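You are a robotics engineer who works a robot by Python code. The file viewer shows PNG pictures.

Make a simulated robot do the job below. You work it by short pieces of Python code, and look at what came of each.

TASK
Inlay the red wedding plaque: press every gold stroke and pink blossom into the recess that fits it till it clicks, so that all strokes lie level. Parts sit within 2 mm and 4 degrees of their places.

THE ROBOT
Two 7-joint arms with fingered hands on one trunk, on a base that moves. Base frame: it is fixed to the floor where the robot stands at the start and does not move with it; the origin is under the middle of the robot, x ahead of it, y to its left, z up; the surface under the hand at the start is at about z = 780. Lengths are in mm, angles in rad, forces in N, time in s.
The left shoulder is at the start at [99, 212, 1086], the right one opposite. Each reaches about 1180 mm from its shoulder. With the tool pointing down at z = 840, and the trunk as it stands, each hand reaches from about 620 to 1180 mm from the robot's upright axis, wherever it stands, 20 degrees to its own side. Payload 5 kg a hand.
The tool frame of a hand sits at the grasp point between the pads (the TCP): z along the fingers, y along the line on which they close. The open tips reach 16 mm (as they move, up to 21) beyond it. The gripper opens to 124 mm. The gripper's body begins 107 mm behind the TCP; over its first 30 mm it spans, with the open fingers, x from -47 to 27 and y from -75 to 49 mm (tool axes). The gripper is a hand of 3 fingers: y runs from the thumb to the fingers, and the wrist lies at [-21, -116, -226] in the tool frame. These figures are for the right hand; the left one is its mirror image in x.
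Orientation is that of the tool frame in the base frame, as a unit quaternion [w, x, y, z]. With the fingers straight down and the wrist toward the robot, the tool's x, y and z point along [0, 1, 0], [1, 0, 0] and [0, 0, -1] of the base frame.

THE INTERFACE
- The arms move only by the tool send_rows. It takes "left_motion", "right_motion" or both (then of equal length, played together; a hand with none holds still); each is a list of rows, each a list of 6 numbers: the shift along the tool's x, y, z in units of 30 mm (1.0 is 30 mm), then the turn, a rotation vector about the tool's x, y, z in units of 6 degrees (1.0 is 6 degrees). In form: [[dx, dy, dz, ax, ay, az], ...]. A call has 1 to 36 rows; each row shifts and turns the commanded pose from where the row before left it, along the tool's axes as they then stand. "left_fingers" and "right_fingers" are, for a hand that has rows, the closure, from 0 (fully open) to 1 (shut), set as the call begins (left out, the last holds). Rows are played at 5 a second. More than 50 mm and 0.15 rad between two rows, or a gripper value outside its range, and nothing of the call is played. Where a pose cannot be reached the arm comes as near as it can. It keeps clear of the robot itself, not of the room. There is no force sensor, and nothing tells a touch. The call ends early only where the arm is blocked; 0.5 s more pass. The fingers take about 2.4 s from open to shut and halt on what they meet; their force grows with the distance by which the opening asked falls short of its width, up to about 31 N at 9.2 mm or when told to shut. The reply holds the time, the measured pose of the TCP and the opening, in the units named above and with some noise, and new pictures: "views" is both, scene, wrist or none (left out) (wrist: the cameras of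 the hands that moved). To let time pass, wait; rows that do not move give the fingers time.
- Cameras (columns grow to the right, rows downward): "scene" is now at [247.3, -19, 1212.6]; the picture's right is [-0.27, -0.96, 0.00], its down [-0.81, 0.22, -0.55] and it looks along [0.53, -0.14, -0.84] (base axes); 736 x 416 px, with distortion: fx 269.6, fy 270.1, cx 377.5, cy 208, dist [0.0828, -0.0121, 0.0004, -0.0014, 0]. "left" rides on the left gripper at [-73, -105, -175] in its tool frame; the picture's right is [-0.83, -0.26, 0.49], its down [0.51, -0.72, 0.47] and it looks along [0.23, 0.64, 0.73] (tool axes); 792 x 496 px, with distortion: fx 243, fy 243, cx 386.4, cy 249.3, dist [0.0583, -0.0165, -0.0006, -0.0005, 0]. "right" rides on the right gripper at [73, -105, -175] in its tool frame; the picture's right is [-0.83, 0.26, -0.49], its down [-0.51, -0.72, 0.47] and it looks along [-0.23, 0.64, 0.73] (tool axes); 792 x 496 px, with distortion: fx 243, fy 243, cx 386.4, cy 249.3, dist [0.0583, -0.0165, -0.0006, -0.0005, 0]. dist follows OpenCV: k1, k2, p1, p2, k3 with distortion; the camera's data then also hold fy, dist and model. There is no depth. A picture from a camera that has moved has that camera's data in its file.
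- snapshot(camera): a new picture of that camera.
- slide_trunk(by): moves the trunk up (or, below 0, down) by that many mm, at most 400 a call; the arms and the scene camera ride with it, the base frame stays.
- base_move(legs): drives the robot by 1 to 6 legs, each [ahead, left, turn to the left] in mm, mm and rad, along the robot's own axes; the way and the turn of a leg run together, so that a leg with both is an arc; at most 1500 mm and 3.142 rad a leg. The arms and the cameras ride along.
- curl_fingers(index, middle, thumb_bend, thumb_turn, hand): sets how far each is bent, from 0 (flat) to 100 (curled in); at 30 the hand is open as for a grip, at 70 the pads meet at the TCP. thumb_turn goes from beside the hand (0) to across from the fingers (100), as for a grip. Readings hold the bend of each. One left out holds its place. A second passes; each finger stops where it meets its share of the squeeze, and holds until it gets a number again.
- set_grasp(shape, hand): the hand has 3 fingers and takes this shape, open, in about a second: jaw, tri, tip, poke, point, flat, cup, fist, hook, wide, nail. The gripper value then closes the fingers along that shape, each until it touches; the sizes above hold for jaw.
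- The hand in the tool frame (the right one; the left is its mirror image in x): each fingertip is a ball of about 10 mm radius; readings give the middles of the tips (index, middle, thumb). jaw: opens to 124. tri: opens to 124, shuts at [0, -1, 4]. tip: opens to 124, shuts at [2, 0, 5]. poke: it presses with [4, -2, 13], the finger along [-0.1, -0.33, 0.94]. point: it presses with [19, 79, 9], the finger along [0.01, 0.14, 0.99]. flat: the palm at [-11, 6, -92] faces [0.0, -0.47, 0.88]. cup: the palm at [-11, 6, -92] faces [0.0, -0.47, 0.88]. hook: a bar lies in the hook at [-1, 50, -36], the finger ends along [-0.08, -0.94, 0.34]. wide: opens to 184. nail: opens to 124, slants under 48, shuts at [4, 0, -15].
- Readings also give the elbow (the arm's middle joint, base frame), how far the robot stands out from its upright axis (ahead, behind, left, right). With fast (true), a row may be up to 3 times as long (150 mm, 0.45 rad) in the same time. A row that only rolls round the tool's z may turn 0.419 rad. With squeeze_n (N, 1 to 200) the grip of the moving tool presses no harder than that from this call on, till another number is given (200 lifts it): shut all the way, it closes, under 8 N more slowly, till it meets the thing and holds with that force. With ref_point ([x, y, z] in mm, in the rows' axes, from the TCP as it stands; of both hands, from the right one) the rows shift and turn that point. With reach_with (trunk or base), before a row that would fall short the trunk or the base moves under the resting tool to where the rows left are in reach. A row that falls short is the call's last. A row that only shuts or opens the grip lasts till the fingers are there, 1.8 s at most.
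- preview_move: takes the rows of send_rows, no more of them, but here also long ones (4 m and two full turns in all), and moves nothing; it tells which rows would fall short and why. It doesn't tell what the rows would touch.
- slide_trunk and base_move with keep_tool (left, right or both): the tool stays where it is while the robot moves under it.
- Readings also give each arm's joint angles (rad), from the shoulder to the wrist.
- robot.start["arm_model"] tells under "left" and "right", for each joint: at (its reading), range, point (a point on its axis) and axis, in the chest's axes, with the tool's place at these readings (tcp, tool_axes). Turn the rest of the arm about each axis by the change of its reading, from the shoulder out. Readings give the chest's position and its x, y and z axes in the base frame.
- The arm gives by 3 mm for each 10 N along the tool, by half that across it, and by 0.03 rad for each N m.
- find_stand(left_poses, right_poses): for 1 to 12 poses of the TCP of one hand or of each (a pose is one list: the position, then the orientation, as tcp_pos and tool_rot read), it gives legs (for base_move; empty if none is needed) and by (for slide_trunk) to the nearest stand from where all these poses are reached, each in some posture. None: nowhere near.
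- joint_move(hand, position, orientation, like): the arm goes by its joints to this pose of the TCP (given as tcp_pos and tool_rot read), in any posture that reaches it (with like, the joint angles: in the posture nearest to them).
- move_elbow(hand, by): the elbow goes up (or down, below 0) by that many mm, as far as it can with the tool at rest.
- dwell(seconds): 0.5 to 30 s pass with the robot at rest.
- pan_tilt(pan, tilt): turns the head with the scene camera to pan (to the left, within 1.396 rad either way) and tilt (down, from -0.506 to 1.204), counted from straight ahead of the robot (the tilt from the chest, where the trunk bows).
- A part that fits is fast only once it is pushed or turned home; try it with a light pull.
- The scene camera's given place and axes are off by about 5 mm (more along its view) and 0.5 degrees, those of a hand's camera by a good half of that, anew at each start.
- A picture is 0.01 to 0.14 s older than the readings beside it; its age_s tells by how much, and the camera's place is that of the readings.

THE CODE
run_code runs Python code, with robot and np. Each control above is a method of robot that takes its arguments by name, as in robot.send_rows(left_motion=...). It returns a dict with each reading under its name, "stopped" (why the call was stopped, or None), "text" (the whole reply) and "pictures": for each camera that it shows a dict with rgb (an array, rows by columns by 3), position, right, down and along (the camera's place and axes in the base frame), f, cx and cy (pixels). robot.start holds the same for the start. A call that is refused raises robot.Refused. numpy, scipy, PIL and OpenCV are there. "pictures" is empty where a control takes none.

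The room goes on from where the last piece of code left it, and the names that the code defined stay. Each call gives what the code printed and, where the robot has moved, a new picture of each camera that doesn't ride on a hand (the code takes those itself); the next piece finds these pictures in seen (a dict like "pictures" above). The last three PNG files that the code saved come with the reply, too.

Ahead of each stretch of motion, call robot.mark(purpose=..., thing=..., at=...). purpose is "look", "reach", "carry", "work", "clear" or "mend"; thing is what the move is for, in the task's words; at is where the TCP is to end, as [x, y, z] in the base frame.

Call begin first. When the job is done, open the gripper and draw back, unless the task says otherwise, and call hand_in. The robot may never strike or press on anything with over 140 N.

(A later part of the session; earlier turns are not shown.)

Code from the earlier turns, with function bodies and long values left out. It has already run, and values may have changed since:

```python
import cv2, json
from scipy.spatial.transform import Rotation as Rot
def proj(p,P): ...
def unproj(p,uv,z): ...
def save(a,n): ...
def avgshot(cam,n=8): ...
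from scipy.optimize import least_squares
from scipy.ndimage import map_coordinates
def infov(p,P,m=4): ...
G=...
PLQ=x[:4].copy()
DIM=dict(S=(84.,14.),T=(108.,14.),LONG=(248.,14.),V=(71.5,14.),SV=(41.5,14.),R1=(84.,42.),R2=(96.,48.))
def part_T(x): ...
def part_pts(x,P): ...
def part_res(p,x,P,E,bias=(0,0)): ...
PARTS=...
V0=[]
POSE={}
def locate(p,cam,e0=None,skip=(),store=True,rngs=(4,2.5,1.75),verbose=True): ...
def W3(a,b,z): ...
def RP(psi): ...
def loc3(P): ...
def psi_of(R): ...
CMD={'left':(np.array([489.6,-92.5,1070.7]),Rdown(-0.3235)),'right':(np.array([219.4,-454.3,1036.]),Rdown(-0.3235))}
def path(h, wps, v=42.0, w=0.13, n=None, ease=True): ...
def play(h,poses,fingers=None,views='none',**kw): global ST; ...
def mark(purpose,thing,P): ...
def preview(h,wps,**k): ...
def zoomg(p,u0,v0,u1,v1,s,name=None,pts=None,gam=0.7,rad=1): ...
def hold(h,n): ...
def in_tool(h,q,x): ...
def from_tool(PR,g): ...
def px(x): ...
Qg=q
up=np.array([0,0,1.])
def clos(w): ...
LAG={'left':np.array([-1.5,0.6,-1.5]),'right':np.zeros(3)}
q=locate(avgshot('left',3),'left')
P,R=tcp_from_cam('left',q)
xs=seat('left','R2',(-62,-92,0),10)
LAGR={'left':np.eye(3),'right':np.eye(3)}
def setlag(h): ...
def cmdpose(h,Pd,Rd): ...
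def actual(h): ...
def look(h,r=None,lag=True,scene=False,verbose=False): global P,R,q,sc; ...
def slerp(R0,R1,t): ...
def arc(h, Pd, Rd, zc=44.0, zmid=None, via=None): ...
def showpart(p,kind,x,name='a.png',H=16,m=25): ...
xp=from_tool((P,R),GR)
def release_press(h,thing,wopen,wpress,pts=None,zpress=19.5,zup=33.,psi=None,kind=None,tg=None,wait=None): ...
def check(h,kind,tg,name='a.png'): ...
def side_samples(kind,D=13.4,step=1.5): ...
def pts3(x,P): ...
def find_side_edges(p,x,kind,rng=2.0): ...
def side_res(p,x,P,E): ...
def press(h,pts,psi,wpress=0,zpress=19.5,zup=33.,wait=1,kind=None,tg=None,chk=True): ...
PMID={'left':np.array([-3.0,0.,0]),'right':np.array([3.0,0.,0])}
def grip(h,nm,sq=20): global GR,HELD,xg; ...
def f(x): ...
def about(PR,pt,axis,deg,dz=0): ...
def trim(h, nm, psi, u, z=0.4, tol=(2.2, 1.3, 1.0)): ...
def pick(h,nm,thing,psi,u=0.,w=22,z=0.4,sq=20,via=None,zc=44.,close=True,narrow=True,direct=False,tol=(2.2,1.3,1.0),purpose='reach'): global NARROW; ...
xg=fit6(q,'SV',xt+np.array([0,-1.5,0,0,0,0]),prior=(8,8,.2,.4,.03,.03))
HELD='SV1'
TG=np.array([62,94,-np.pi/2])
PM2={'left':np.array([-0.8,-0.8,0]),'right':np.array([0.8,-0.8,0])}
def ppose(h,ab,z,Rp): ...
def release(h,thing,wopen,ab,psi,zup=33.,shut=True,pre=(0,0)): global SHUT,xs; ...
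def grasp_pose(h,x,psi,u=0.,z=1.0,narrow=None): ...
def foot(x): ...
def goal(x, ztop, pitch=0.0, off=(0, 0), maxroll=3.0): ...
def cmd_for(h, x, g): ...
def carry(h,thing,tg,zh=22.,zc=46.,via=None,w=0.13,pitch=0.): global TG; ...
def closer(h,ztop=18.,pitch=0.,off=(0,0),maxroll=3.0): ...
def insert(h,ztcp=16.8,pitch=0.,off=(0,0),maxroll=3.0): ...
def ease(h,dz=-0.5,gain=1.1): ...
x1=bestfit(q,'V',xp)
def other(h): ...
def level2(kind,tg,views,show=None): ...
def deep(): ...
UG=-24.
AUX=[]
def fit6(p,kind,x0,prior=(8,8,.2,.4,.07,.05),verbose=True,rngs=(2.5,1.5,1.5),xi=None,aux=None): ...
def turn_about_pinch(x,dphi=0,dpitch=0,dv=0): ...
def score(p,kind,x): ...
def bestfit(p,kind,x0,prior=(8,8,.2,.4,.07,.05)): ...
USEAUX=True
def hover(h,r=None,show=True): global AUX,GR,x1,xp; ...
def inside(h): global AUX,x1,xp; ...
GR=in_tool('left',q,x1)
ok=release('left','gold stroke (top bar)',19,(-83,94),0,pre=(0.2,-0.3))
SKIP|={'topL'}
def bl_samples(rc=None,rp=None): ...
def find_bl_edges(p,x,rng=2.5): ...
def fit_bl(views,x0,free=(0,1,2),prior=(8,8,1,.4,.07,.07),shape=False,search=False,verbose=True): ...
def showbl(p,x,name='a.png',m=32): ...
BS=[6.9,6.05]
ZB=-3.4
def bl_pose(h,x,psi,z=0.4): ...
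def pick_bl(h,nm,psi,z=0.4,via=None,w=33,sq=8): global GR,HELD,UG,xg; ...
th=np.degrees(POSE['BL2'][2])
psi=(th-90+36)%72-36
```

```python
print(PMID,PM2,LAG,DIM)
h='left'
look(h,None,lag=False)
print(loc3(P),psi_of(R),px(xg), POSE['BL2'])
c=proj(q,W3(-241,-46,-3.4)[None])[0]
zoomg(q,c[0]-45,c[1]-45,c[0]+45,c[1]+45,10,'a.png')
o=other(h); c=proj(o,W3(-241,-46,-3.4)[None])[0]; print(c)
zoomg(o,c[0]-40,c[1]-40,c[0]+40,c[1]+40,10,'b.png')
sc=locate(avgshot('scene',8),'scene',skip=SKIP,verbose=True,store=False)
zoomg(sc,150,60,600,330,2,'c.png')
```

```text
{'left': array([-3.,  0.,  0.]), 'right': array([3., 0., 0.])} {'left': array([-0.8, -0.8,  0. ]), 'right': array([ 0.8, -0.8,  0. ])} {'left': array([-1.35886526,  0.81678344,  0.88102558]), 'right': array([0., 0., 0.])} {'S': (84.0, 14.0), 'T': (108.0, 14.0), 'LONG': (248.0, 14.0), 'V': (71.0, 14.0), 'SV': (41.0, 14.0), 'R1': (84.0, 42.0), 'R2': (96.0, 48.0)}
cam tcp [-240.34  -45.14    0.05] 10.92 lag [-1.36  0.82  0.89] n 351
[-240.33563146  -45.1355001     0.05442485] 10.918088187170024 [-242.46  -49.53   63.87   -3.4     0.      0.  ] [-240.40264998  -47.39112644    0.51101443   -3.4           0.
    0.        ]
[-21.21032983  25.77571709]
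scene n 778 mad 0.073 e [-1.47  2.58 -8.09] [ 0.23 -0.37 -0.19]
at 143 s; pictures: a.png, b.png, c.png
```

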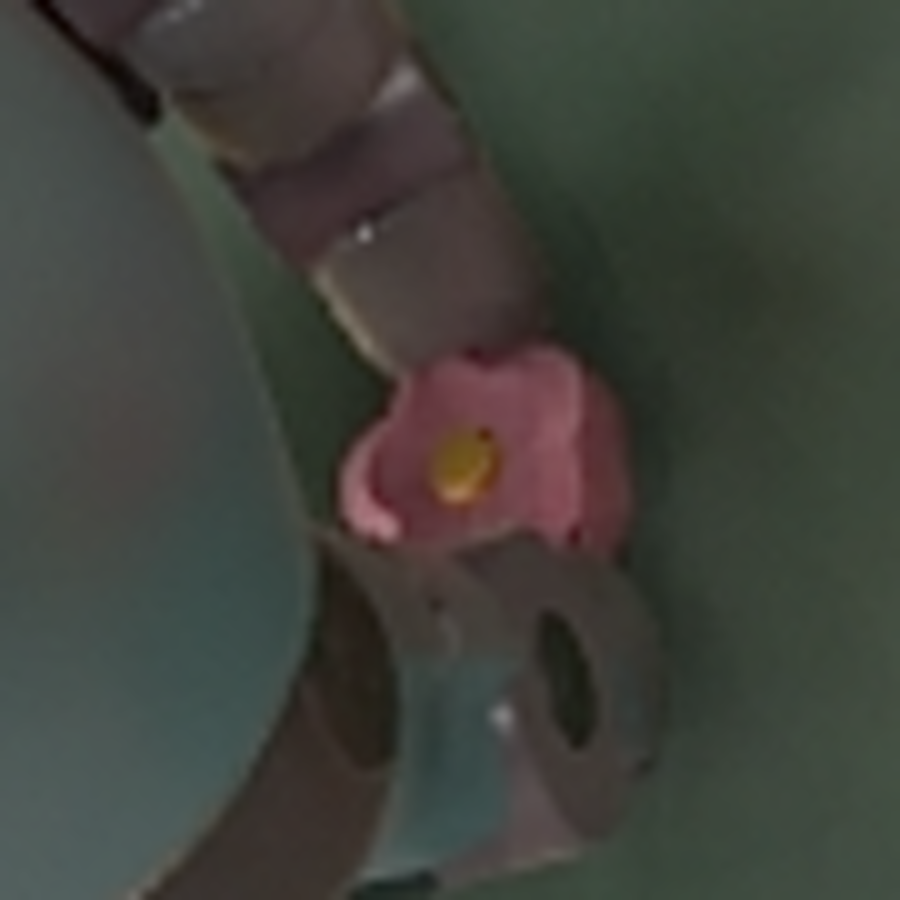

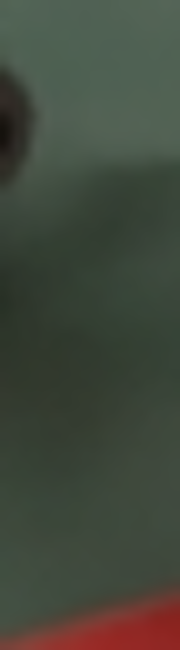

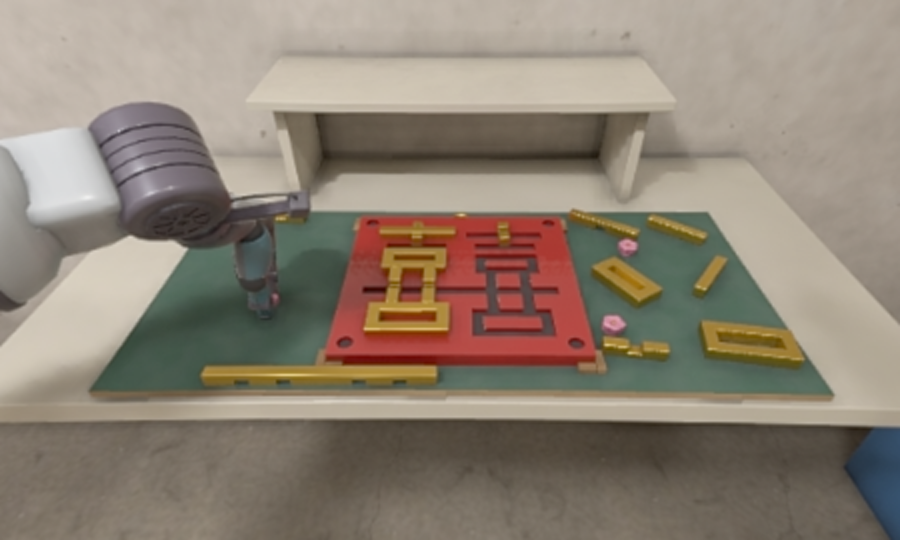

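```python
o=locate(avgshot('right',16),'right',skip=SKIP,verbose=True,store=False)
ims=[]
for nm in ['BL4','BL3']:
    ims.append(showbl(o,POSE[nm],None,m=18)); c=proj(o,part_T(POSE[nm])[0])[0]; print(nm,c,px(POSE[nm]))
    ims.append(zoomg(o,c[0]-18*1.3,c[1]-18*1.3,c[0]+18*1.3,c[1]+18*1.3,21))
m=min(i.shape[0] for i in ims); n=min(i.shape[1] for i in ims)
save(np.vstack([np.hstack([ims[0][:m,:n],ims[1][:m,:n]]),np.hstack([ims[2][:m,:n],ims[3][:m,:n]])])[::2,::2],'a.png')
q=locate(avgshot('left',16),'left',skip=SKIP,store=False)
showbl(q,POSE['BL2'],'b.png',m=28)
save(np.clip(q['rgb'],0,255).astype(np.uint8),'c.png')
```

```text
right n 852 mad 0.067 e [ 2.17 -1.15 -0.45] [-0.06 -0.01  0.24]
BL4 [232.02301244 196.40386433] [181.6  -87.13  52.82  -3.4    0.     0.  ]
BL3 [305.11003309 167.86873247] [236.7   75.36  13.64  -3.4    0.     0.  ]
left n 350 mad 0.058 e [3.62 2.43 0.63] [-0.21  0.53  0.07]
at 143 s; pictures: a.png, b.png, c.png
```

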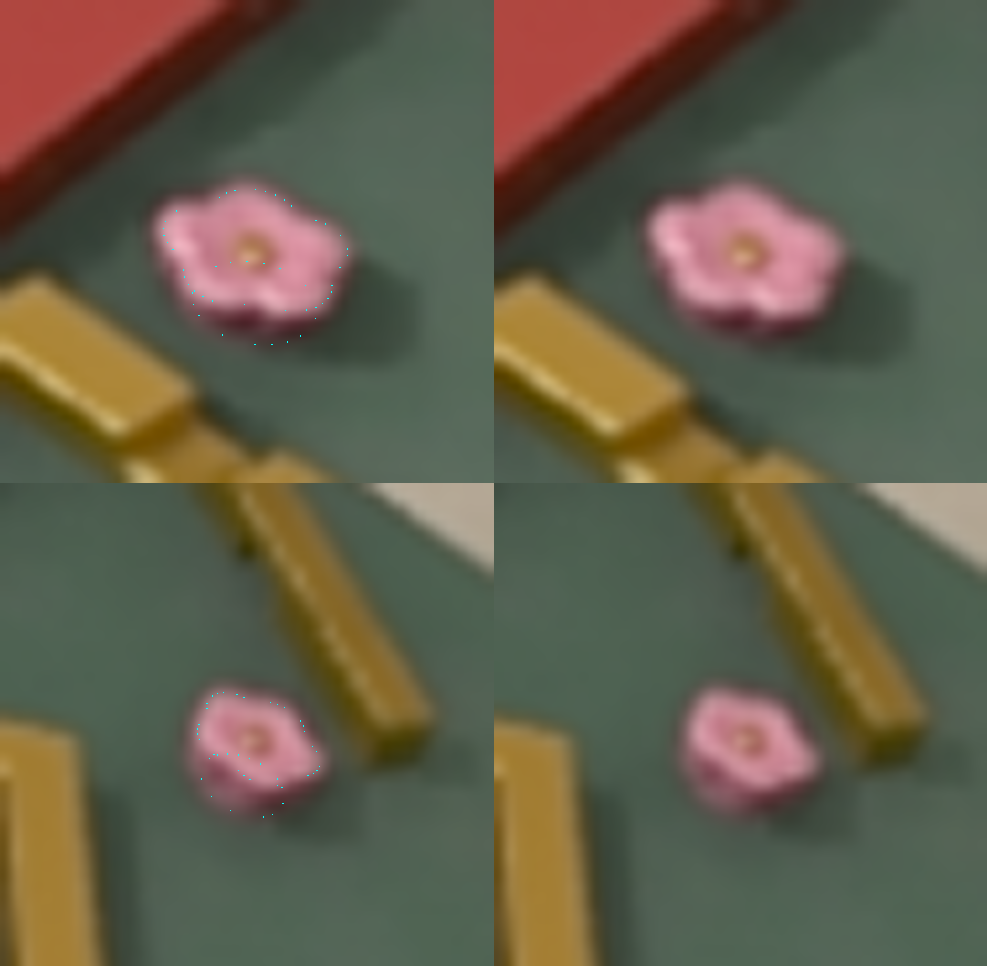

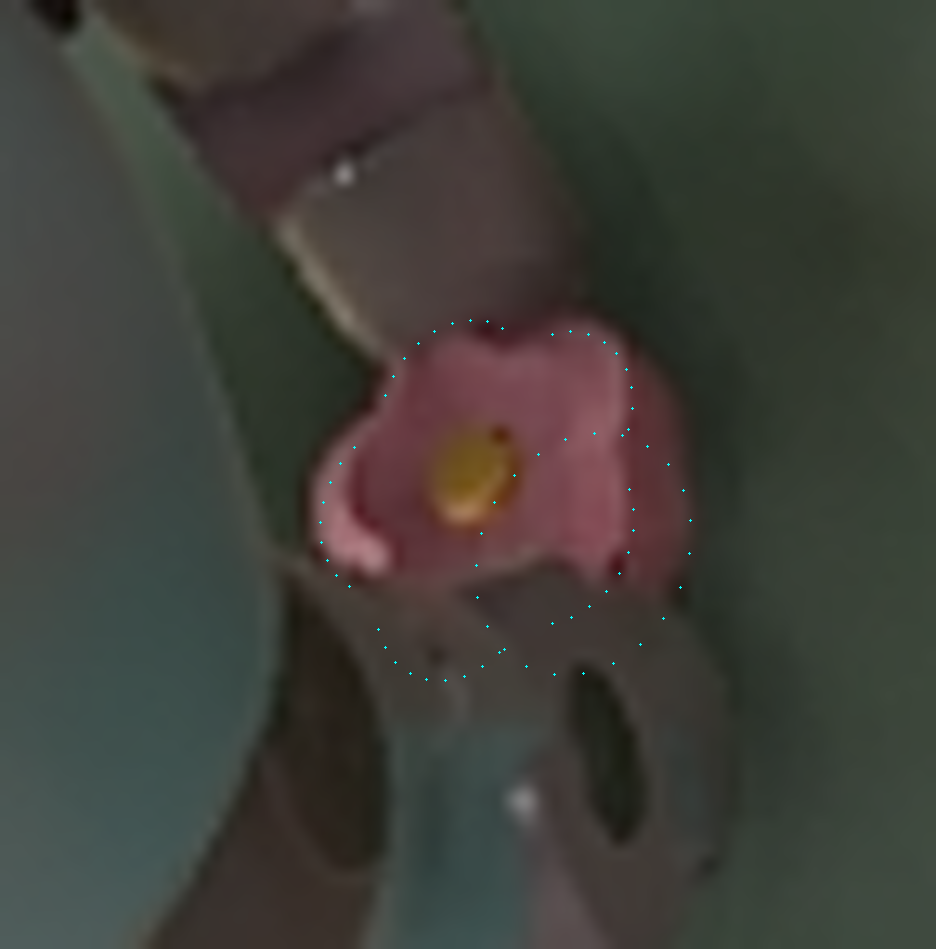

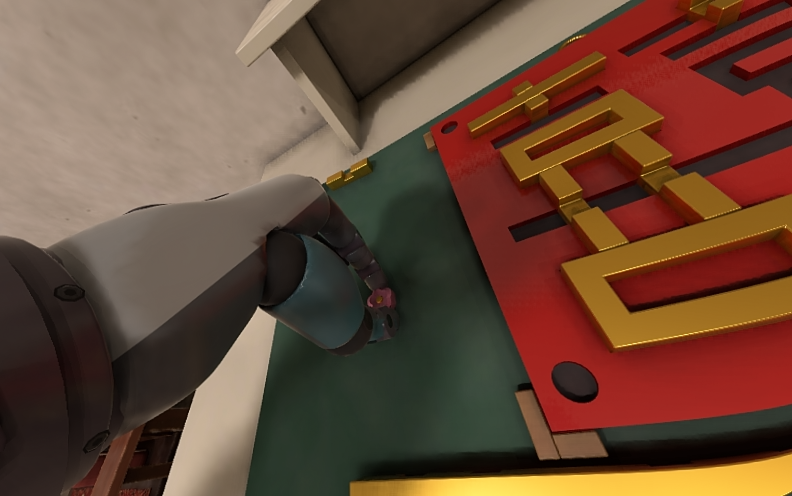

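```python
def bead(p,c,rad=6):
    u0,v0=np.round(c).astype(int); im=p['rgb'][v0-rad:v0+rad+1,u0-rad:u0+rad+1].astype(float)
    if im.shape[:2]!=(2*rad+1,2*rad+1): return None
    s=(im[...,1]-im[...,2])/(im[...,0]+1); s[im[...,0]<1.12*im[...,1]]=-1
    k=np.unravel_index(np.argmax(s),s.shape); m=s[k]
    if m<0.08: return None
    lo=-0.05; w_=np.clip((s-(lo+0.25*(m-lo)))/(0.5*(m-lo)),0,1)
    from scipy.ndimage import label
    L,_=label(w_>0); w_=w_*(L==L[k]); vv,uu=np.mgrid[:2*rad+1,:2*rad+1]
    return np.array([u0-rad+(w_*uu).sum()/w_.sum(),v0-rad+(w_*vv).sum()/w_.sum()]),w_.sum()
for nm,v in (('BL4',o),('BL3',o),('BL2',q)):
    c=proj(v,part_T(POSE[nm])[0])[0]; bd=bead(v,c); 
    print(nm,np.round(c,2),bd,[np.round(proj(v,W3(POSE[nm][0],POSE[nm][1],z)[None])[0],2) for z in(-5.4,-1.4)])
sc=locate(avgshot('scene',24),'scene',skip=SKIP,verbose=True,store=False)
for nm in ('BL4','BL3'):
    c=proj(sc,part_T(POSE[nm])[0])[0]; print(nm,c,bead(sc,c,3))
print([ (k,G[k]) for k in G if 'h' in k][:10] if isinstance(G,dict) else G)
x=fit_bl([q],POSE['BL2'],free=(0,1,2))
x=fit_bl([q],POSE['BL2'],free=range(6))
```

```text
BL4 [232.02 196.4 ] (array([231.51565677, 196.34957632]), np.float64(8.421705108613352)) [array([231.99, 197.12]), array([232.06, 195.68])]
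BL3 [305.11 167.87] (array([311., 162.]), np.float64(1.0)) [array([304.89, 168.51]), array([305.33, 167.22])]
BL2 [379.56 300.15] (array([379.01779577, 299.02601116]), np.float64(34.98114441446249)) [array([380.7 , 300.86]), array([378.4 , 299.43])]
scene n 777 mad 0.072 e [-1.52  2.6  -8.06] [ 0.23 -0.37 -0.19]
BL4 [456.3770356  220.62199919] None
BL3 [463.53229406 181.74018538] (array([465.49308322, 179.04772968]), np.float64(3.406328004728497))
[]
blossom [-240.93  -46.92   28.26   -3.4     0.      0.  ] shape [6.9  6.05] [14] mad 0.05 foot [-240.93  -46.92]
blossom [-240.72  -46.05   27.85   -3.4     0.37    0.19] shape [6.9  6.05] [12] mad 0.04 foot [-240.8   -45.99]
at 143 s; pictures: none, as the robot has not moved
```

```python
print(G)
PEG=[8.7,13.4]
def peg_samples(r=None):
    r=PEG[0] if r is None else r
    an=np.linspace(0,2*np.pi,36,endpoint=False); N=np.c_[np.cos(an),np.sin(an),0*an]; return N*r+[0,0,-PEG[1]],N
def find_peg(p,x,rng=2.):
    P_,N=peg_samples(); Wp=pts3(x,P_); c,Rp=part_T(x)
    d=p['position']-Wp; d/=np.linalg.norm(d,axis=1,keepdims=True); face=np.sum(d*(N@Rp.T),1)
    Tn=np.c_[-N[:,1],N[:,0],N[:,2]]; uv=proj(p,Wp); t=proj(p,pts3(x,P_+Tn*.3))-uv; t/=np.linalg.norm(t,axis=1,keepdims=True)+1e-12
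    n=np.c_[-t[:,1],t[:,0]]; n*=np.sign(np.sum(n*(proj(p,pts3(x,P_+N*.3))-uv),1))[:,None]
    from matplotlib.path import Path
    return None
def find_peg(p,x,rng=2.):
    P_,N=peg_samples(); Wp=pts3(x,P_); c,Rp=part_T(x)
    d=p['position']-Wp; d/=np.linalg.norm(d,axis=1,keepdims=True); face=np.sum(d*(N@Rp.T),1)
    Tn=np.c_[-N[:,1],N[:,0],N[:,2]]; uv=proj(p,Wp); t=proj(p,pts3(x,P_+Tn*.3))-uv; t/=np.linalg.norm(t,axis=1,keepdims=True)+1e-12
    n=np.c_[-t[:,1],t[:,0]]; n*=np.sign(np.sum(n*(proj(p,pts3(x,P_+N*.3))-uv),1))[:,None]
    poly=proj(p,part_pts(x,bl_samples()[0])).astype(np.float32).reshape(-1,1,2)
    out=np.array([-cv2.pointPolygonTest(poly,(float(a),float(b)),True) for a,b in uv])
    ok=infov(p,Wp,rng+3)&(face>-0.05)&(out>1.6); ts=np.arange(-rng-2.25,rng+2.26,0.25); im=p['rgb'].astype(np.float32)
    q_=uv[:,None,:]+n[:,None,:]*ts[None,:,None]
    prof=np.stack([map_coordinates(im[...,ch],[q_[...,1],q_[...,0]],order=1,mode='nearest') for ch in range(3)],-1)
    idx=[];pts=[]; m=len(ts)//2
    for i in np.where(ok)[0]:
        a=prof[i,m-7:m-4].mean(0); b=prof[i,m+7:m+10].mean(0)
        if not(a[0]>1.35*a[1] and a[2]>0.92*a[1] and a[0]>40): continue
        mat=b[1]>1.02*b[0]; red=b[0]>2.2*b[1] and b[0]>1.2*a[0]; dark=b[0]<0.7*a[0] and b[0]<1.5*b[1]
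        if not(mat or red or dark): continue
        f=prof[i]@((a-b)/np.linalg.norm(a-b)); gr=np.zeros_like(f); gr[3:-3]=f[:-6]-f[6:]; gr[:8]=0; gr[-8:]=0; k=np.argmax(gr)
        if k<=8 or k>=len(ts)-9 or gr[k]<10: continue
        ww=np.clip(gr[k-4:k+5]-0.5*gr[k],0,None); idx.append(i); pts.append(uv[i]+n[i]*(ww@ts[k-4:k+5])/ww.sum())
    idx=np.array(idx,int); return idx,np.array(pts).reshape(-1,2),n[idx]
ZBEAD=0.3
def fit_b(views,x0,prior=(8,8,.5,.4,.07,.07),peg=True,verbose=True,freer=False):
    x0=np.array(x0,float); x=x0.copy(); P_,_=bl_samples(); rp=PEG[0]
    for it,rng in enumerate((2.5,2.,1.5,1.5)):
        bd=[]
        for v in views:
            c=proj(v,pts3(x,np.array([[0,0,ZBEAD]])))[0]; sc_=v['f']/np.linalg.norm(v['position']-part_T(x)[0])
            b_=bead(v,c,int(np.clip(round(5.5*sc_),3,7))); bd.append(b_[0] if b_ is not None and 9*sc_**2<b_[1]<45*sc_**2 and np.linalg.norm(b_[0]-c)<5 else None)
        if it==0 and bd[0] is not None:
            x[:2]=loc3(unproj(views[0],bd[0][None],PLQ[2]+x[3]+ZBEAD)[0])[:2]
        Es=[find_bl_edges(v,x,rng) for v in views]; Ep=[find_peg(v,x,rng) if peg else (np.zeros(0,int),0,0) for v in views]
        def f(y):
            z=y[:6]; Pp,_=peg_samples(y[6])
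            return np.concatenate([part_res(v,z,P_,E)/0.35 for v,E in zip(views,Es)]+[side_res(v,z,Pp,E)/0.35 for v,E in zip(views,Ep)]+[(proj(v,pts3(z,np.array([[0,0,ZBEAD]])))[0]-b_)/0.25 for v,b_ in zip(views,bd) if b_ is not None]+[(z-x0)/np.array(prior)*2,[(y[6]-PEG[0])/(2 if freer else .02)]])
        so=least_squares(f,np.r_[x,rp],loss='soft_l1',x_scale='jac'); x=so.x[:6]; rp=so.x[6]
    if verbose: print('blossom',px(x),'edges',[len(E[0]) for E in Es],'peg',[len(E[0]) for E in Ep],round(rp,2),'bead',[b_ is not None for b_ in bd],'mad',round(np.median(abs(so.fun))*.35,2),'foot',np.round(foot(x),2))
    return x
x=fit_b([q],POSE['BL2'],prior=(8,8,.5,.1,.002,.002),freer=True)
x=fit_b([q],POSE['BL2']); showbl(q,x,'a.png',m=28)
for nm in('BL4','BL3'): fit_b([o],POSE[nm],prior=(8,8,.5,.1,.002,.002),freer=True)
```

```text
{'PA': 150.0, 'PB': 145.0, 'HA': 131.0, 'HB': 126.0, 'HR': 9.1, 'CA': 62.0, 'W': 14.6, 'B1': 94.0, 'L1': 108.6, 'B2': 66.0, 'L2': 84.6, 'VT': 114.8, 'R1T': 46.3, 'R1B': 3.7, 'R1L': 84.6, 'VA': 22.0, 'B3': -32.0, 'L3': 248.6, 'R2T': -67.7, 'R2B': -116.3, 'R2L': 96.6}
blossom [-240.71  -46.14   28.09   -3.4     0.      0.  ] edges [11] peg [7] 9.28 bead [True] mad 0.09 foot [-240.71  -46.14]
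blossom [-240.49  -46.24   26.93   -3.34    0.51   -2.54] edges [11] peg [9] 8.7 bead [True] mad 0.14 foot [-240.    -45.84]
blossom [181.34 -87.93  51.79  -3.4    0.    -0.  ] edges [19] peg [6] 8.13 bead [True] mad 0.07 foot [181.34 -87.93]
blossom [236.31  74.66  13.82  -3.4    0.     0.  ] edges [20] peg [10] 9.02 bead [True] mad 0.09 foot [236.31  74.66]
at 143 s; pictures: a.png
```

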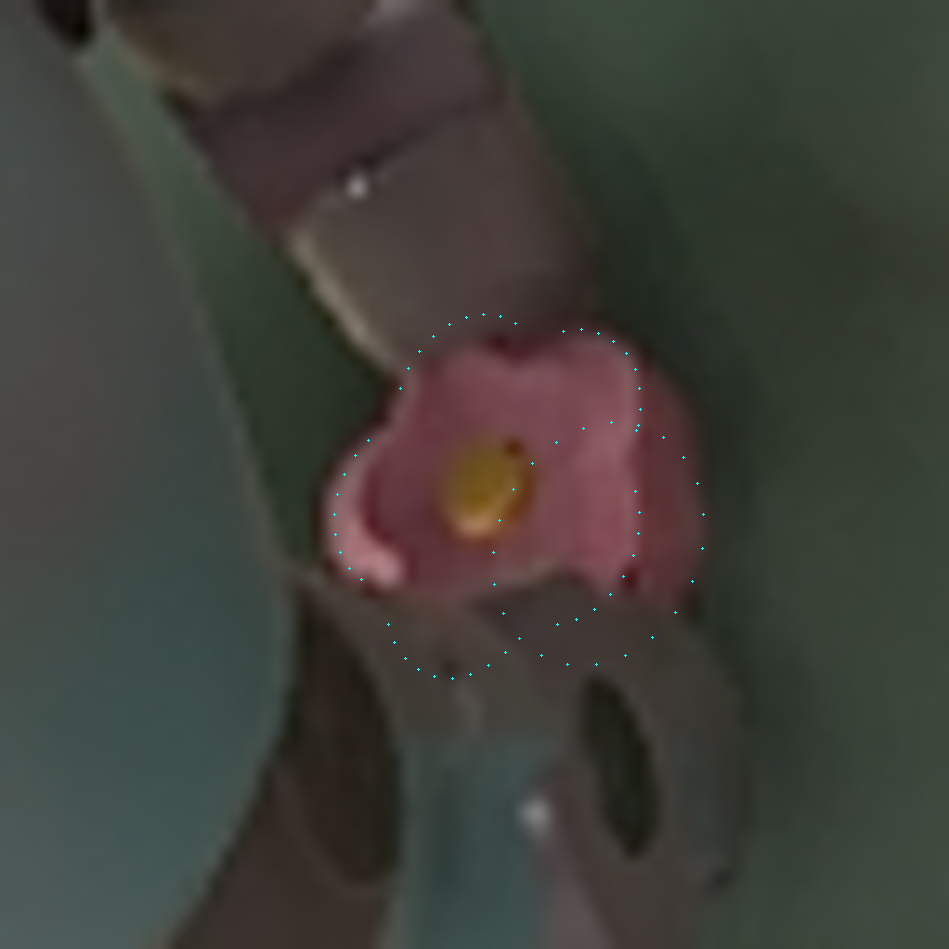

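```python
PEG=[9.0,13.4]
def fitk(kind,xp,prior=(8,8,.2,.4,.07,.05)):
    if kind=='B': return fit_b([q]+[v for v in AUX if infov(v,part_T(xp)[0][None],14)[0]],xp,prior=(8,8,.3,prior[3],.05,.05))
    return bestfit(q,kind,xp,prior)
def showk(v,kind,x,name='a.png',H=13.4):
    if kind=='B': showbl(v,x,name,m=34)
    else: showpart(v,kind,x,name,H=H)
def hover(h,r=None,show=True):
    global xp,x1,GR,AUX
    kind=PARTS[HELD][0]
    look(h,r); xp=from_tool((P,R),GR); print('pred ',px(xp))
    AUX=[other(h)] if USEAUX else []
    x1=fitk(kind,xp); GR=in_tool(h,q,x1)
    print('foot error',np.round(foot(x1)-TG[:2],2),'phi',round(np.degrees((x1[2]-TG[2]+np.pi)%(2*np.pi)-np.pi),2))
    if show:
        showk(q,kind,x1)
        if AUX and infov(AUX[0],part_T(x1)[0][None])[0]: showk(AUX[0],kind,x1,'b.png')
    AUX=[]
def inside(h):
    global x1,xp,AUX
    kind=PARTS[HELD][0]
    look(h,None,lag=False); xp=from_tool((P,R),GR); print('pred ',px(xp)); AUX=[other(h)] if USEAUX else []
    x1=fitk(kind,xp,prior=(8,8,.2,.5,.08,.06)); showk(q,kind,x1)
    if AUX and infov(AUX[0],part_T(x1)[0][None])[0]: showk(AUX[0],kind,x1,'b.png')
    AUX=[]
h='left'; print(PARTS['BL2'],USEAUX)
look(h,None)
xg=fit_b([q],POSE['BL2'],prior=(8,8,.5,.2,.02,.02)); GR=in_tool(h,q,xg); print(GR[0])
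carry(h,'pink blossom',(-131,-126,18),zh=21,zc=46)
```

```text
('B', -240.5, -47.8, 0) True
cam tcp [-240.34  -45.13    0.05] 10.92 lag [-1.36  0.82  0.88] n 350
blossom [-240.57  -46.07   27.65   -3.39   -0.     -0.4 ] edges [11] peg [8] 9.0 bead [True] mad 0.13 foot [-240.48  -46.03]
[ 0.4078061  -0.87996441  3.43422088]
t=144.9 left at [-129.7 -124.7   23.8] psi 1.8 | meas-cmd [-0.4  1.2  0.2] [ 0.15  0.44 -0.03] w 19.4 [[-2.1, 19.7, 4.4], [11.7, -2.5, -69.6], [-0.9, -19.8, 3.0]] stopped: None
cam tcp [-131.23 -125.3    23.03] 1.63 lag [-2.    0.62 -0.52] n 831
pred  [-131.65 -126.22   18.36   19.61   -0.26    0.32]
blossom [-131.67 -126.24   17.93   19.62   -0.52    0.54] edges [14] peg [0] 9.0 bead [True] mad 0.09 foot [-131.75 -126.41]
foot error [-0.75 -0.41] phi -0.07
at 145 s; pictures: scene, a.png
```

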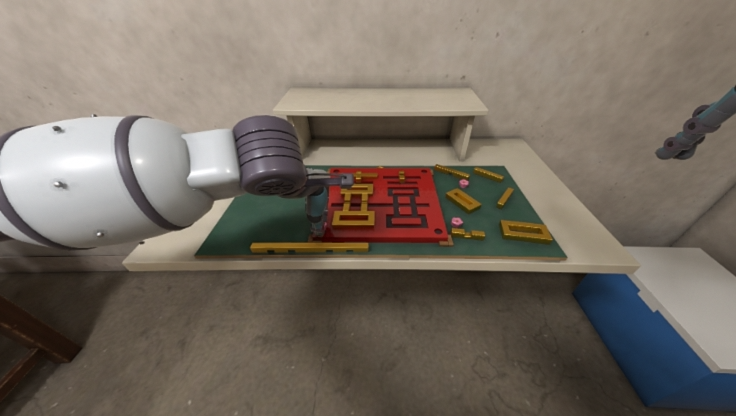

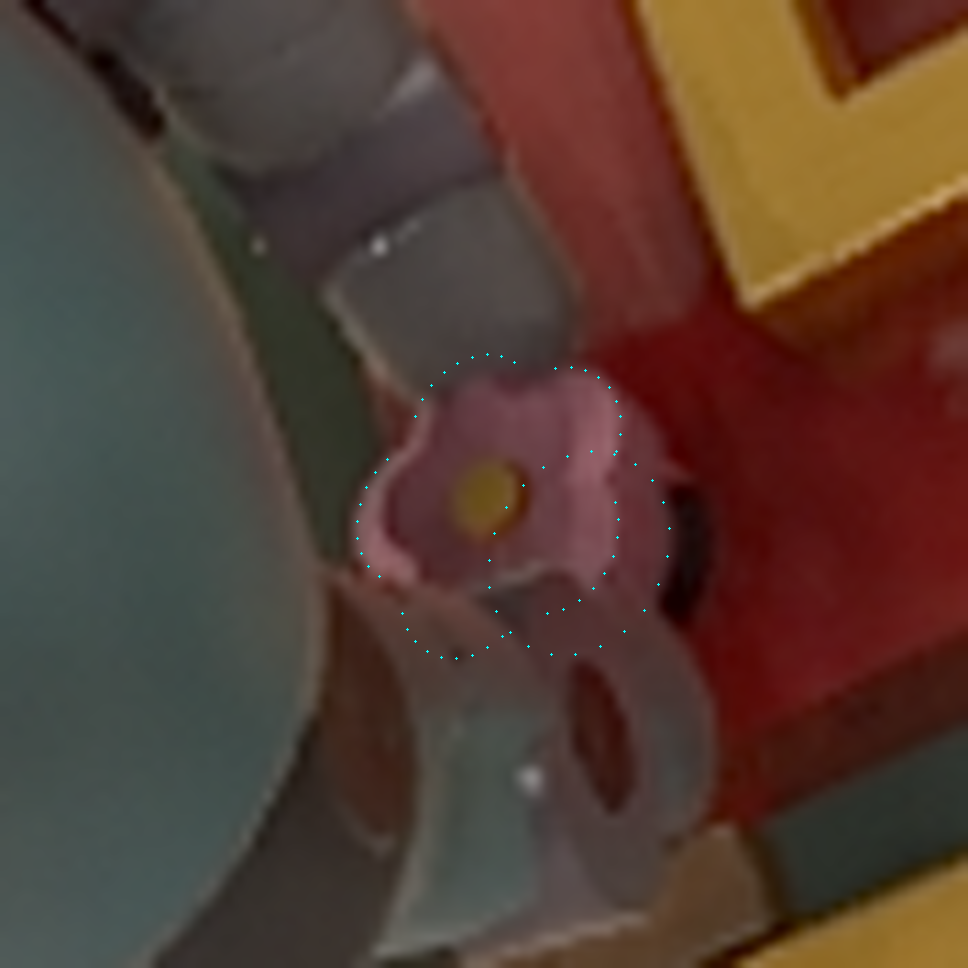

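```python
insert(h,ztcp=16.5,pitch=0.,maxroll=1.0)
```

```text
t=145.8 left at [-129.5 -124.9   16.9] psi 1.6 | meas-cmd [-0.8  0.6 -0.2] [-0.25  0.55  0.2 ] w 19.4 [[-2.1, 19.7, 4.4], [11.7, -2.5, -69.6], [-0.9, -19.8, 3.0]] stopped: None
cam tcp [-130.69 -124.86   17.46] 1.62 lag [-2.05  0.7   0.44] n 805
pred  [-131.09 -125.77   17.93   14.04   -0.17   -0.11]
blossom [-131.07 -125.77   17.89   14.04   -0.27   -0.14] edges [13] peg [0] 9.0 bead [True] mad 0.07 foot [-131.02 -125.83]
at 146 s; pictures: scene, a.png
```

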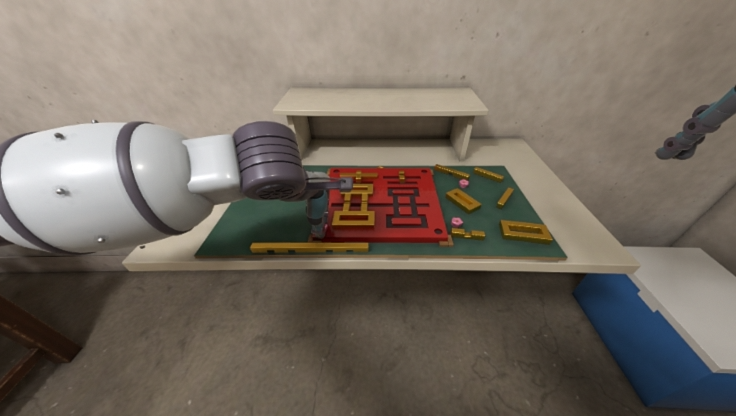

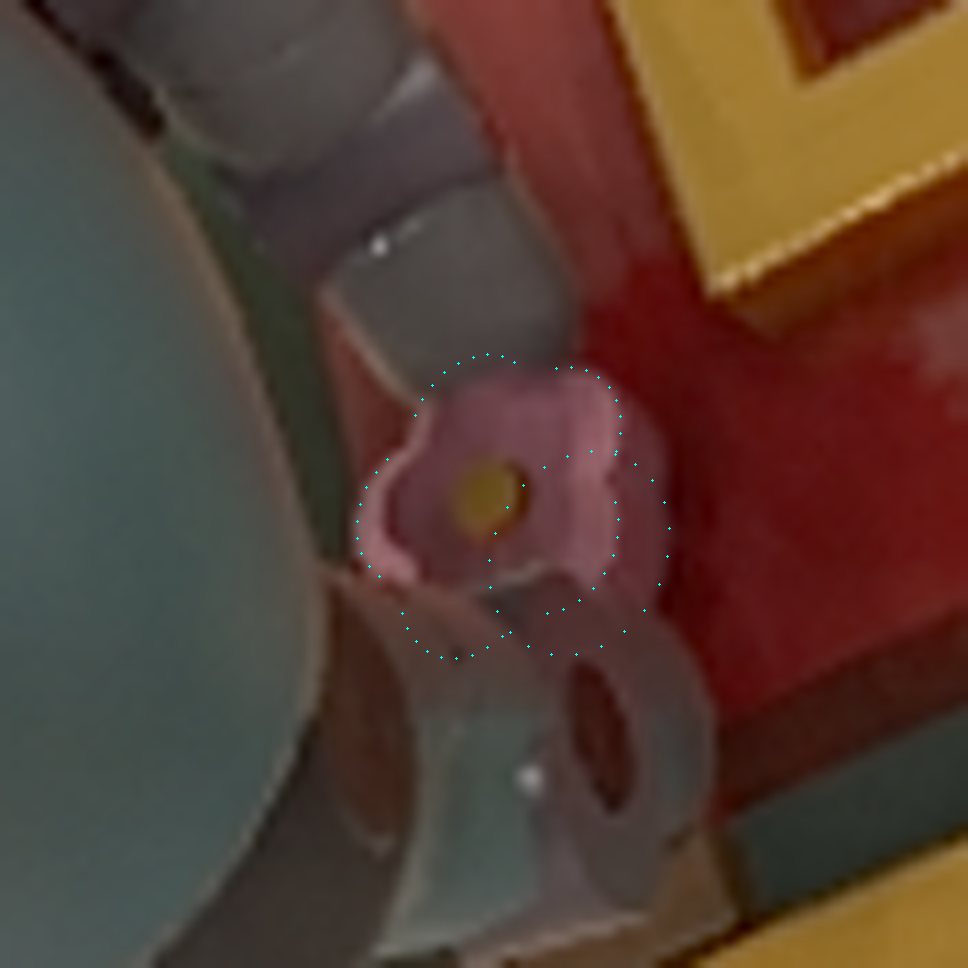

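```python
def fit_seated_b(views,tg,th):
    best=None
    for z in (9.,11.,13.):
        x=fit_b(views,[tg[0],tg[1],th,z,0,0],prior=(.35,.35,.5,8,.02,.02),peg=False,verbose=False)
    return x
def fit_b(views,x0,prior=(8,8,.5,.4,.07,.07),peg=True,verbose=True,freer=False):
    x0=np.array(x0,float); x=x0.copy(); P_,_=bl_samples(); rp=PEG[0]
    for it,rng in enumerate((2.5,2.,1.5,1.5)):
        bd=[]
        for v in views:
            c=proj(v,pts3(x,np.array([[0,0,ZBEAD]])))[0]; sc_=v['f']/np.linalg.norm(v['position']-part_T(x)[0])
            b_=bead(v,c,int(np.clip(round(5.5*sc_),3,7))); bd.append(b_[0] if b_ is not None and 9*sc_**2<b_[1]<45*sc_**2 and np.linalg.norm(b_[0]-c)<5 else None)
        if it==0 and bd[0] is not None and prior[0]>2:
            x[:2]=loc3(unproj(views[0],bd[0][None],PLQ[2]+x[3]+ZBEAD)[0])[:2]
        Es=[find_bl_edges(v,x,rng) for v in views]; Ep=[find_peg(v,x,rng) if peg else (np.zeros(0,int),0,0) for v in views]
        def f(y):
            z=y[:6]; Pp,_=peg_samples(y[6])
            return np.concatenate([part_res(v,z,P_,E)/0.35 for v,E in zip(views,Es)]+[side_res(v,z,Pp,E)/0.35 for v,E in zip(views,Ep)]+[(proj(v,pts3(z,np.array([[0,0,ZBEAD]])))[0]-b_)/0.25 for v,b_ in zip(views,bd) if b_ is not None]+[(z-x0)/np.array(prior)*2,[(y[6]-PEG[0])/(2 if freer else .02)]])
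        so=least_squares(f,np.r_[x,rp],loss='soft_l1',x_scale='jac'); x=so.x[:6]; rp=so.x[6]
    if verbose: print('blossom',px(x),'edges',[len(E[0]) for E in Es],'peg',[len(E[0]) for E in Ep],round(rp,2),'bead',[b_ is not None for b_ in bd],'mad',round(np.median(abs(so.fun))*.35,2),'foot',np.round(foot(x),2))
    return x
def seated_b(views,tg,th,z=10.):
    return fit_b(views,[tg[0],tg[1],th,z,0,0],prior=(.15,.15,.5,8,.02,.02),peg=False)
def release_b(h,thing,wopen,ab,psi,zup=34.):
    global xs,SHUT
    SHUT=True
    P0,R0=CMD[h]; mark('work',thing,W3(ab[0],ab[1],27)); A=ppose(h,ab,zup,RP(psi))
    r=play(h,[(P0,R0),(P0+0.3*up,R0),(P0+2*up,R0),(P0+11*up,R0),A],fingers=clos(wopen))
    look(h,r); xs=seated_b([q],TG,x1[2]); fit_b([q],xs,peg=False); showbl(q,xs,'a.png',m=34)
LAG[h]=np.array([-1.8,0.7,-0.2])
release_b(h,'pink blossom',28,(-131,-126),1.6)
```

```text
t=148.1 left at [-133.  -125.4   33.3] psi 1.6 | meas-cmd [-0.8  1.4 -0.9] [0.02 0.59 0.1 ] w 28.8 [[-0.9, 23.2, 5.7], [12.1, -3.5, -61.3], [-0.1, -25.3, 2.4]] stopped: None
cam tcp [-133.96 -126.33   34.25] 1.65 lag [-1.76  0.46  0.05] n 851
blossom [-130.44 -125.95   11.3    10.39    0.14    0.03] edges [36] peg [0] 9.0 bead [True] mad 0.13 foot [-130.45 -125.91]
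blossom [-130.32 -125.87   11.28   10.41    0.19    0.25] edges [36] peg [0] 9.0 bead [True] mad 0.07 foot [-130.39 -125.84]
at 148 s; pictures: scene, a.png
```

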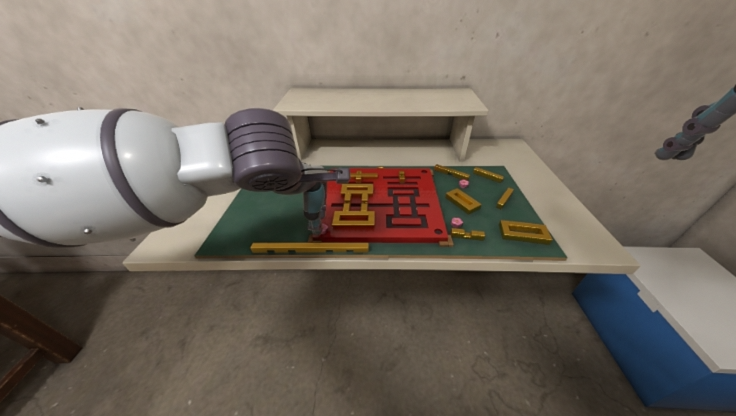

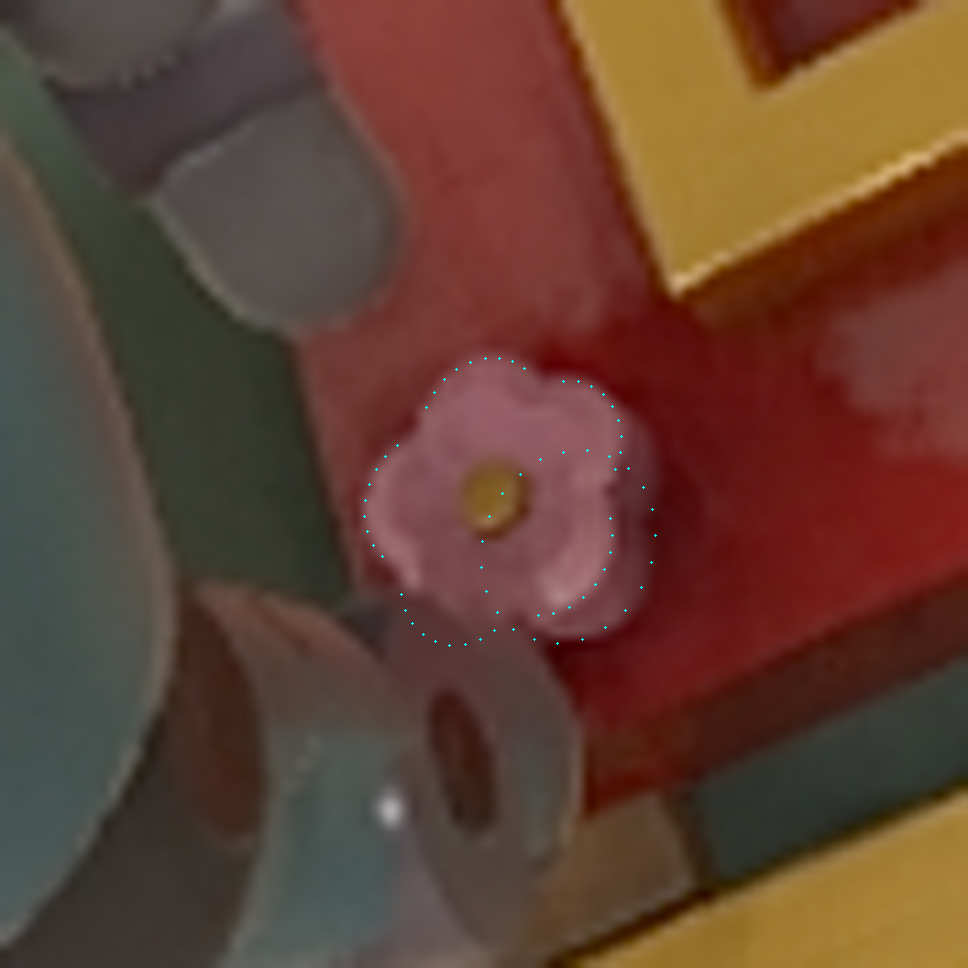

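```python
o=other(h); print(proj(o,part_T(xs)[0]))
b0=[q,sc]
press(h,[(-131,-126)],1.6,wpress=0,wait=2,zpress=17.5,zup=34,chk=False)
look(h,None,lag=False); xs2=seated_b([q],TG,xs[2],9.5); fit_b([q],xs2,peg=False); showbl(q,xs2,'a.png',m=34)
```

```text
[[-19.19981574  75.79764193]]
t=149.8 left at [-133.  -123.9   23.8] psi 1.8 | meas-cmd [-0.7  2.6  6.3] [-0.59  0.36 -0.11] w 0.0 [[-3.0, 7.7, 5.1], [12.3, -5.0, -61.5], [-0.2, -9.3, 3.2]] stopped: None
cam tcp [-133.39 -123.3    23.78] 1.69 lag [-1.15  3.24  6.33] n 837
blossom [-130.96 -125.98   10.7     8.81   -0.07    0.06] edges [11] peg [0] 9.0 bead [False] mad 0.09 foot [-130.97 -126.  ]
blossom [-130.8  -125.71    9.44    8.81   -0.1    -0.05] edges [13] peg [0] 9.0 bead [False] mad 0.06 foot [-130.78 -125.74]
at 150 s; pictures: scene, a.png
```

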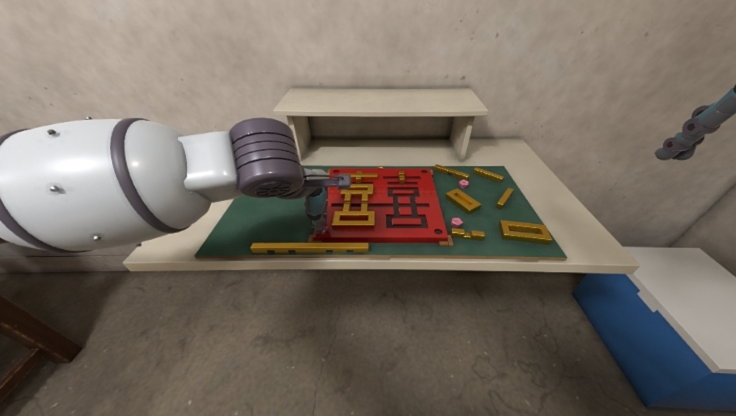

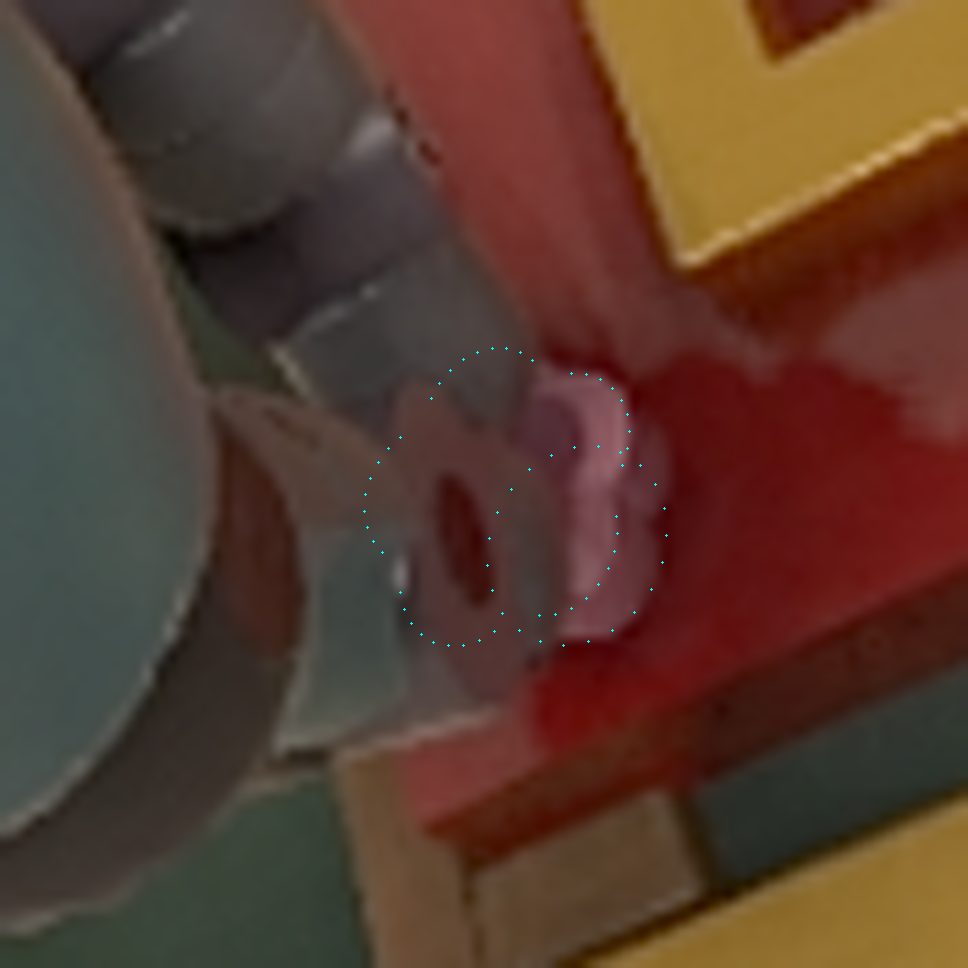

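```python
SKIP.add('hBL')
def pick_bl(h,nm,psi,z=0.2,via=None,w=33,sq=8):
    global GR,xg,HELD,UG
    UG=0; Pd,Rd=bl_pose(h,POSE[nm],psi,z); mark('reach','pink blossom',Pd); Pc_,Rc_=cmdpose(h,Pd,Rd)
    r=play(h,path(h,arc(h,Pc_+1.5*up,Rc_,via=via))+[(Pc_,Rc_)],fingers=clos(w))
    if r['stopped']: raise RuntimeError('stopped')
    look(h,r); POSE[nm]=fit_b([q],POSE[nm],prior=(8,8,.5,.1,.002,.002)); Pd,Rd=bl_pose(h,POSE[nm],psi,z); err=R.T@(P-Pd); print('grasp error',np.round(err,1))
    if np.any(abs(err)>[1.6,2.0,1.0]):
        r=play(h,[cmdpose(h,Pd,Rd)]); look(h,r); err=R.T@(P-Pd); print('after trim',np.round(err,1))
    showbl(q,POSE[nm],'b.png')
    if np.any(abs(err)>[2.3,2.8,1.4]): print('NOT CLOSED'); return False
    grip_bl(h,nm,sq); return True
def grip_bl(h,nm,sq=8):
    global GR,xg,HELD
    r=play(h,hold(h,3),fingers=1.0,squeeze_n=sq); look(h,r)
    xg=fit_b([q],POSE[nm],prior=(8,8,.3,.2,.02,.02)); GR=in_tool(h,q,xg); HELD=nm; print('in tool',np.round(GR[0],2)); showbl(q,xg)
def bl_pose(h,x,psi,z=0.2): return W3(x[0],x[1],z)-RP(psi)@np.array([0.,-1.3,0]),RP(psi)
LAG[h]=np.array([-1.5,0.9,0.5]); LAGR[h]=Rot.from_rotvec(np.radians([0,0.5,0])).as_matrix()
via=[(W3(-160,-95,48),RP(2)),(W3(-290,40,58),RP(5)),(W3(-340,135,47),RP(6.6))]
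Pd,Rd=bl_pose(h,POSE['BL1'],6.6)
print(px(POSE['BL1'])); preview(h,arc(h,Pd,Rd,via=via))
```

```text
[-337.88  162.76  -10.62   -3.4     0.      0.  ]
every row is in reach
left fingertips at the last pose, as now bent (base frame): [[870.0, 128.0, 804.0], [860.0, 147.0, 870.0], [853.0, 135.0, 806.0]]
at 150 s; pictures: scene
```

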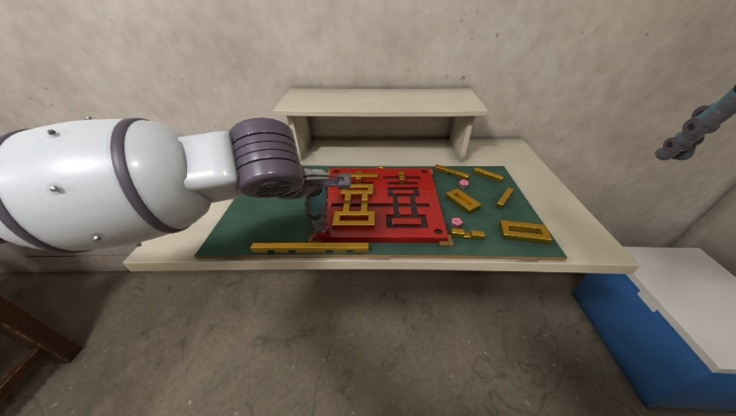

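```python
ok=pick_bl(h,'BL1',6.6,via=via)
x=seated_b([q],(-131,-126),np.radians(10),8.8)
```

```text
t=153.3 left at [-336.6  164.2    0.9] psi 6.4 | meas-cmd [-0.1  1.1  1.2] [-0.27  0.28  0.19] w 33.0 [[-1.4, 27.0, 5.0], [13.1, -4.6, -57.0], [0.1, -27.0, 2.1]] stopped: None
cam tcp [-338.61  164.23   -0.19] 6.24 lag [-2.09  1.08  0.11] n 30
blossom [-336.42  162.83  -10.79   -3.4     0.     -0.  ] edges [24] peg [10] 9.0 bead [True] mad 0.12 foot [-336.42  162.83]
grasp error [2.  0.3 0.4]
t=153.8 left at [-333.9  165.     2.5] psi 6.8 | meas-cmd [0.6 2.  2.4] [-0.08  0.11  0.14] w 33.0 [[-1.4, 27.0, 5.0], [13.1, -4.6, -57.0], [0.1, -27.0, 2.1]] stopped: None
cam tcp [-335.07  164.07    1.03] 6.69 lag [-0.59  1.04  0.94] n 33
after trim [-1.5 -0.2 -0.8]
t=155.3 left at [-334.4  165.     2.5] psi 6.8 | meas-cmd [0.  2.  2.4] [-0.08  0.11  0.14] w 18.1 [[-2.3, 17.1, 5.2], [12.4, -3.8, -64.3], [-0.7, -20.9, 2.8]] stopped: None
cam tcp [-335.9   163.79    1.94] 6.74 lag [-1.42  0.76  1.85] n 32
blossom [-336.95  160.8    -9.51   -3.39    0.21   -0.18] edges [9] peg [4] 9.0 bead [True] mad 0.12 foot [-336.9   160.85]
in tool [ 1.4  -2.82  5.35]
blossom [-131.  -126.    10.     8.8    0.     0. ] edges [0] peg [0] 9.0 bead [False] mad 0.0 foot [-131. -126.]
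at 155 s; pictures: scene, b.png, a.png
```

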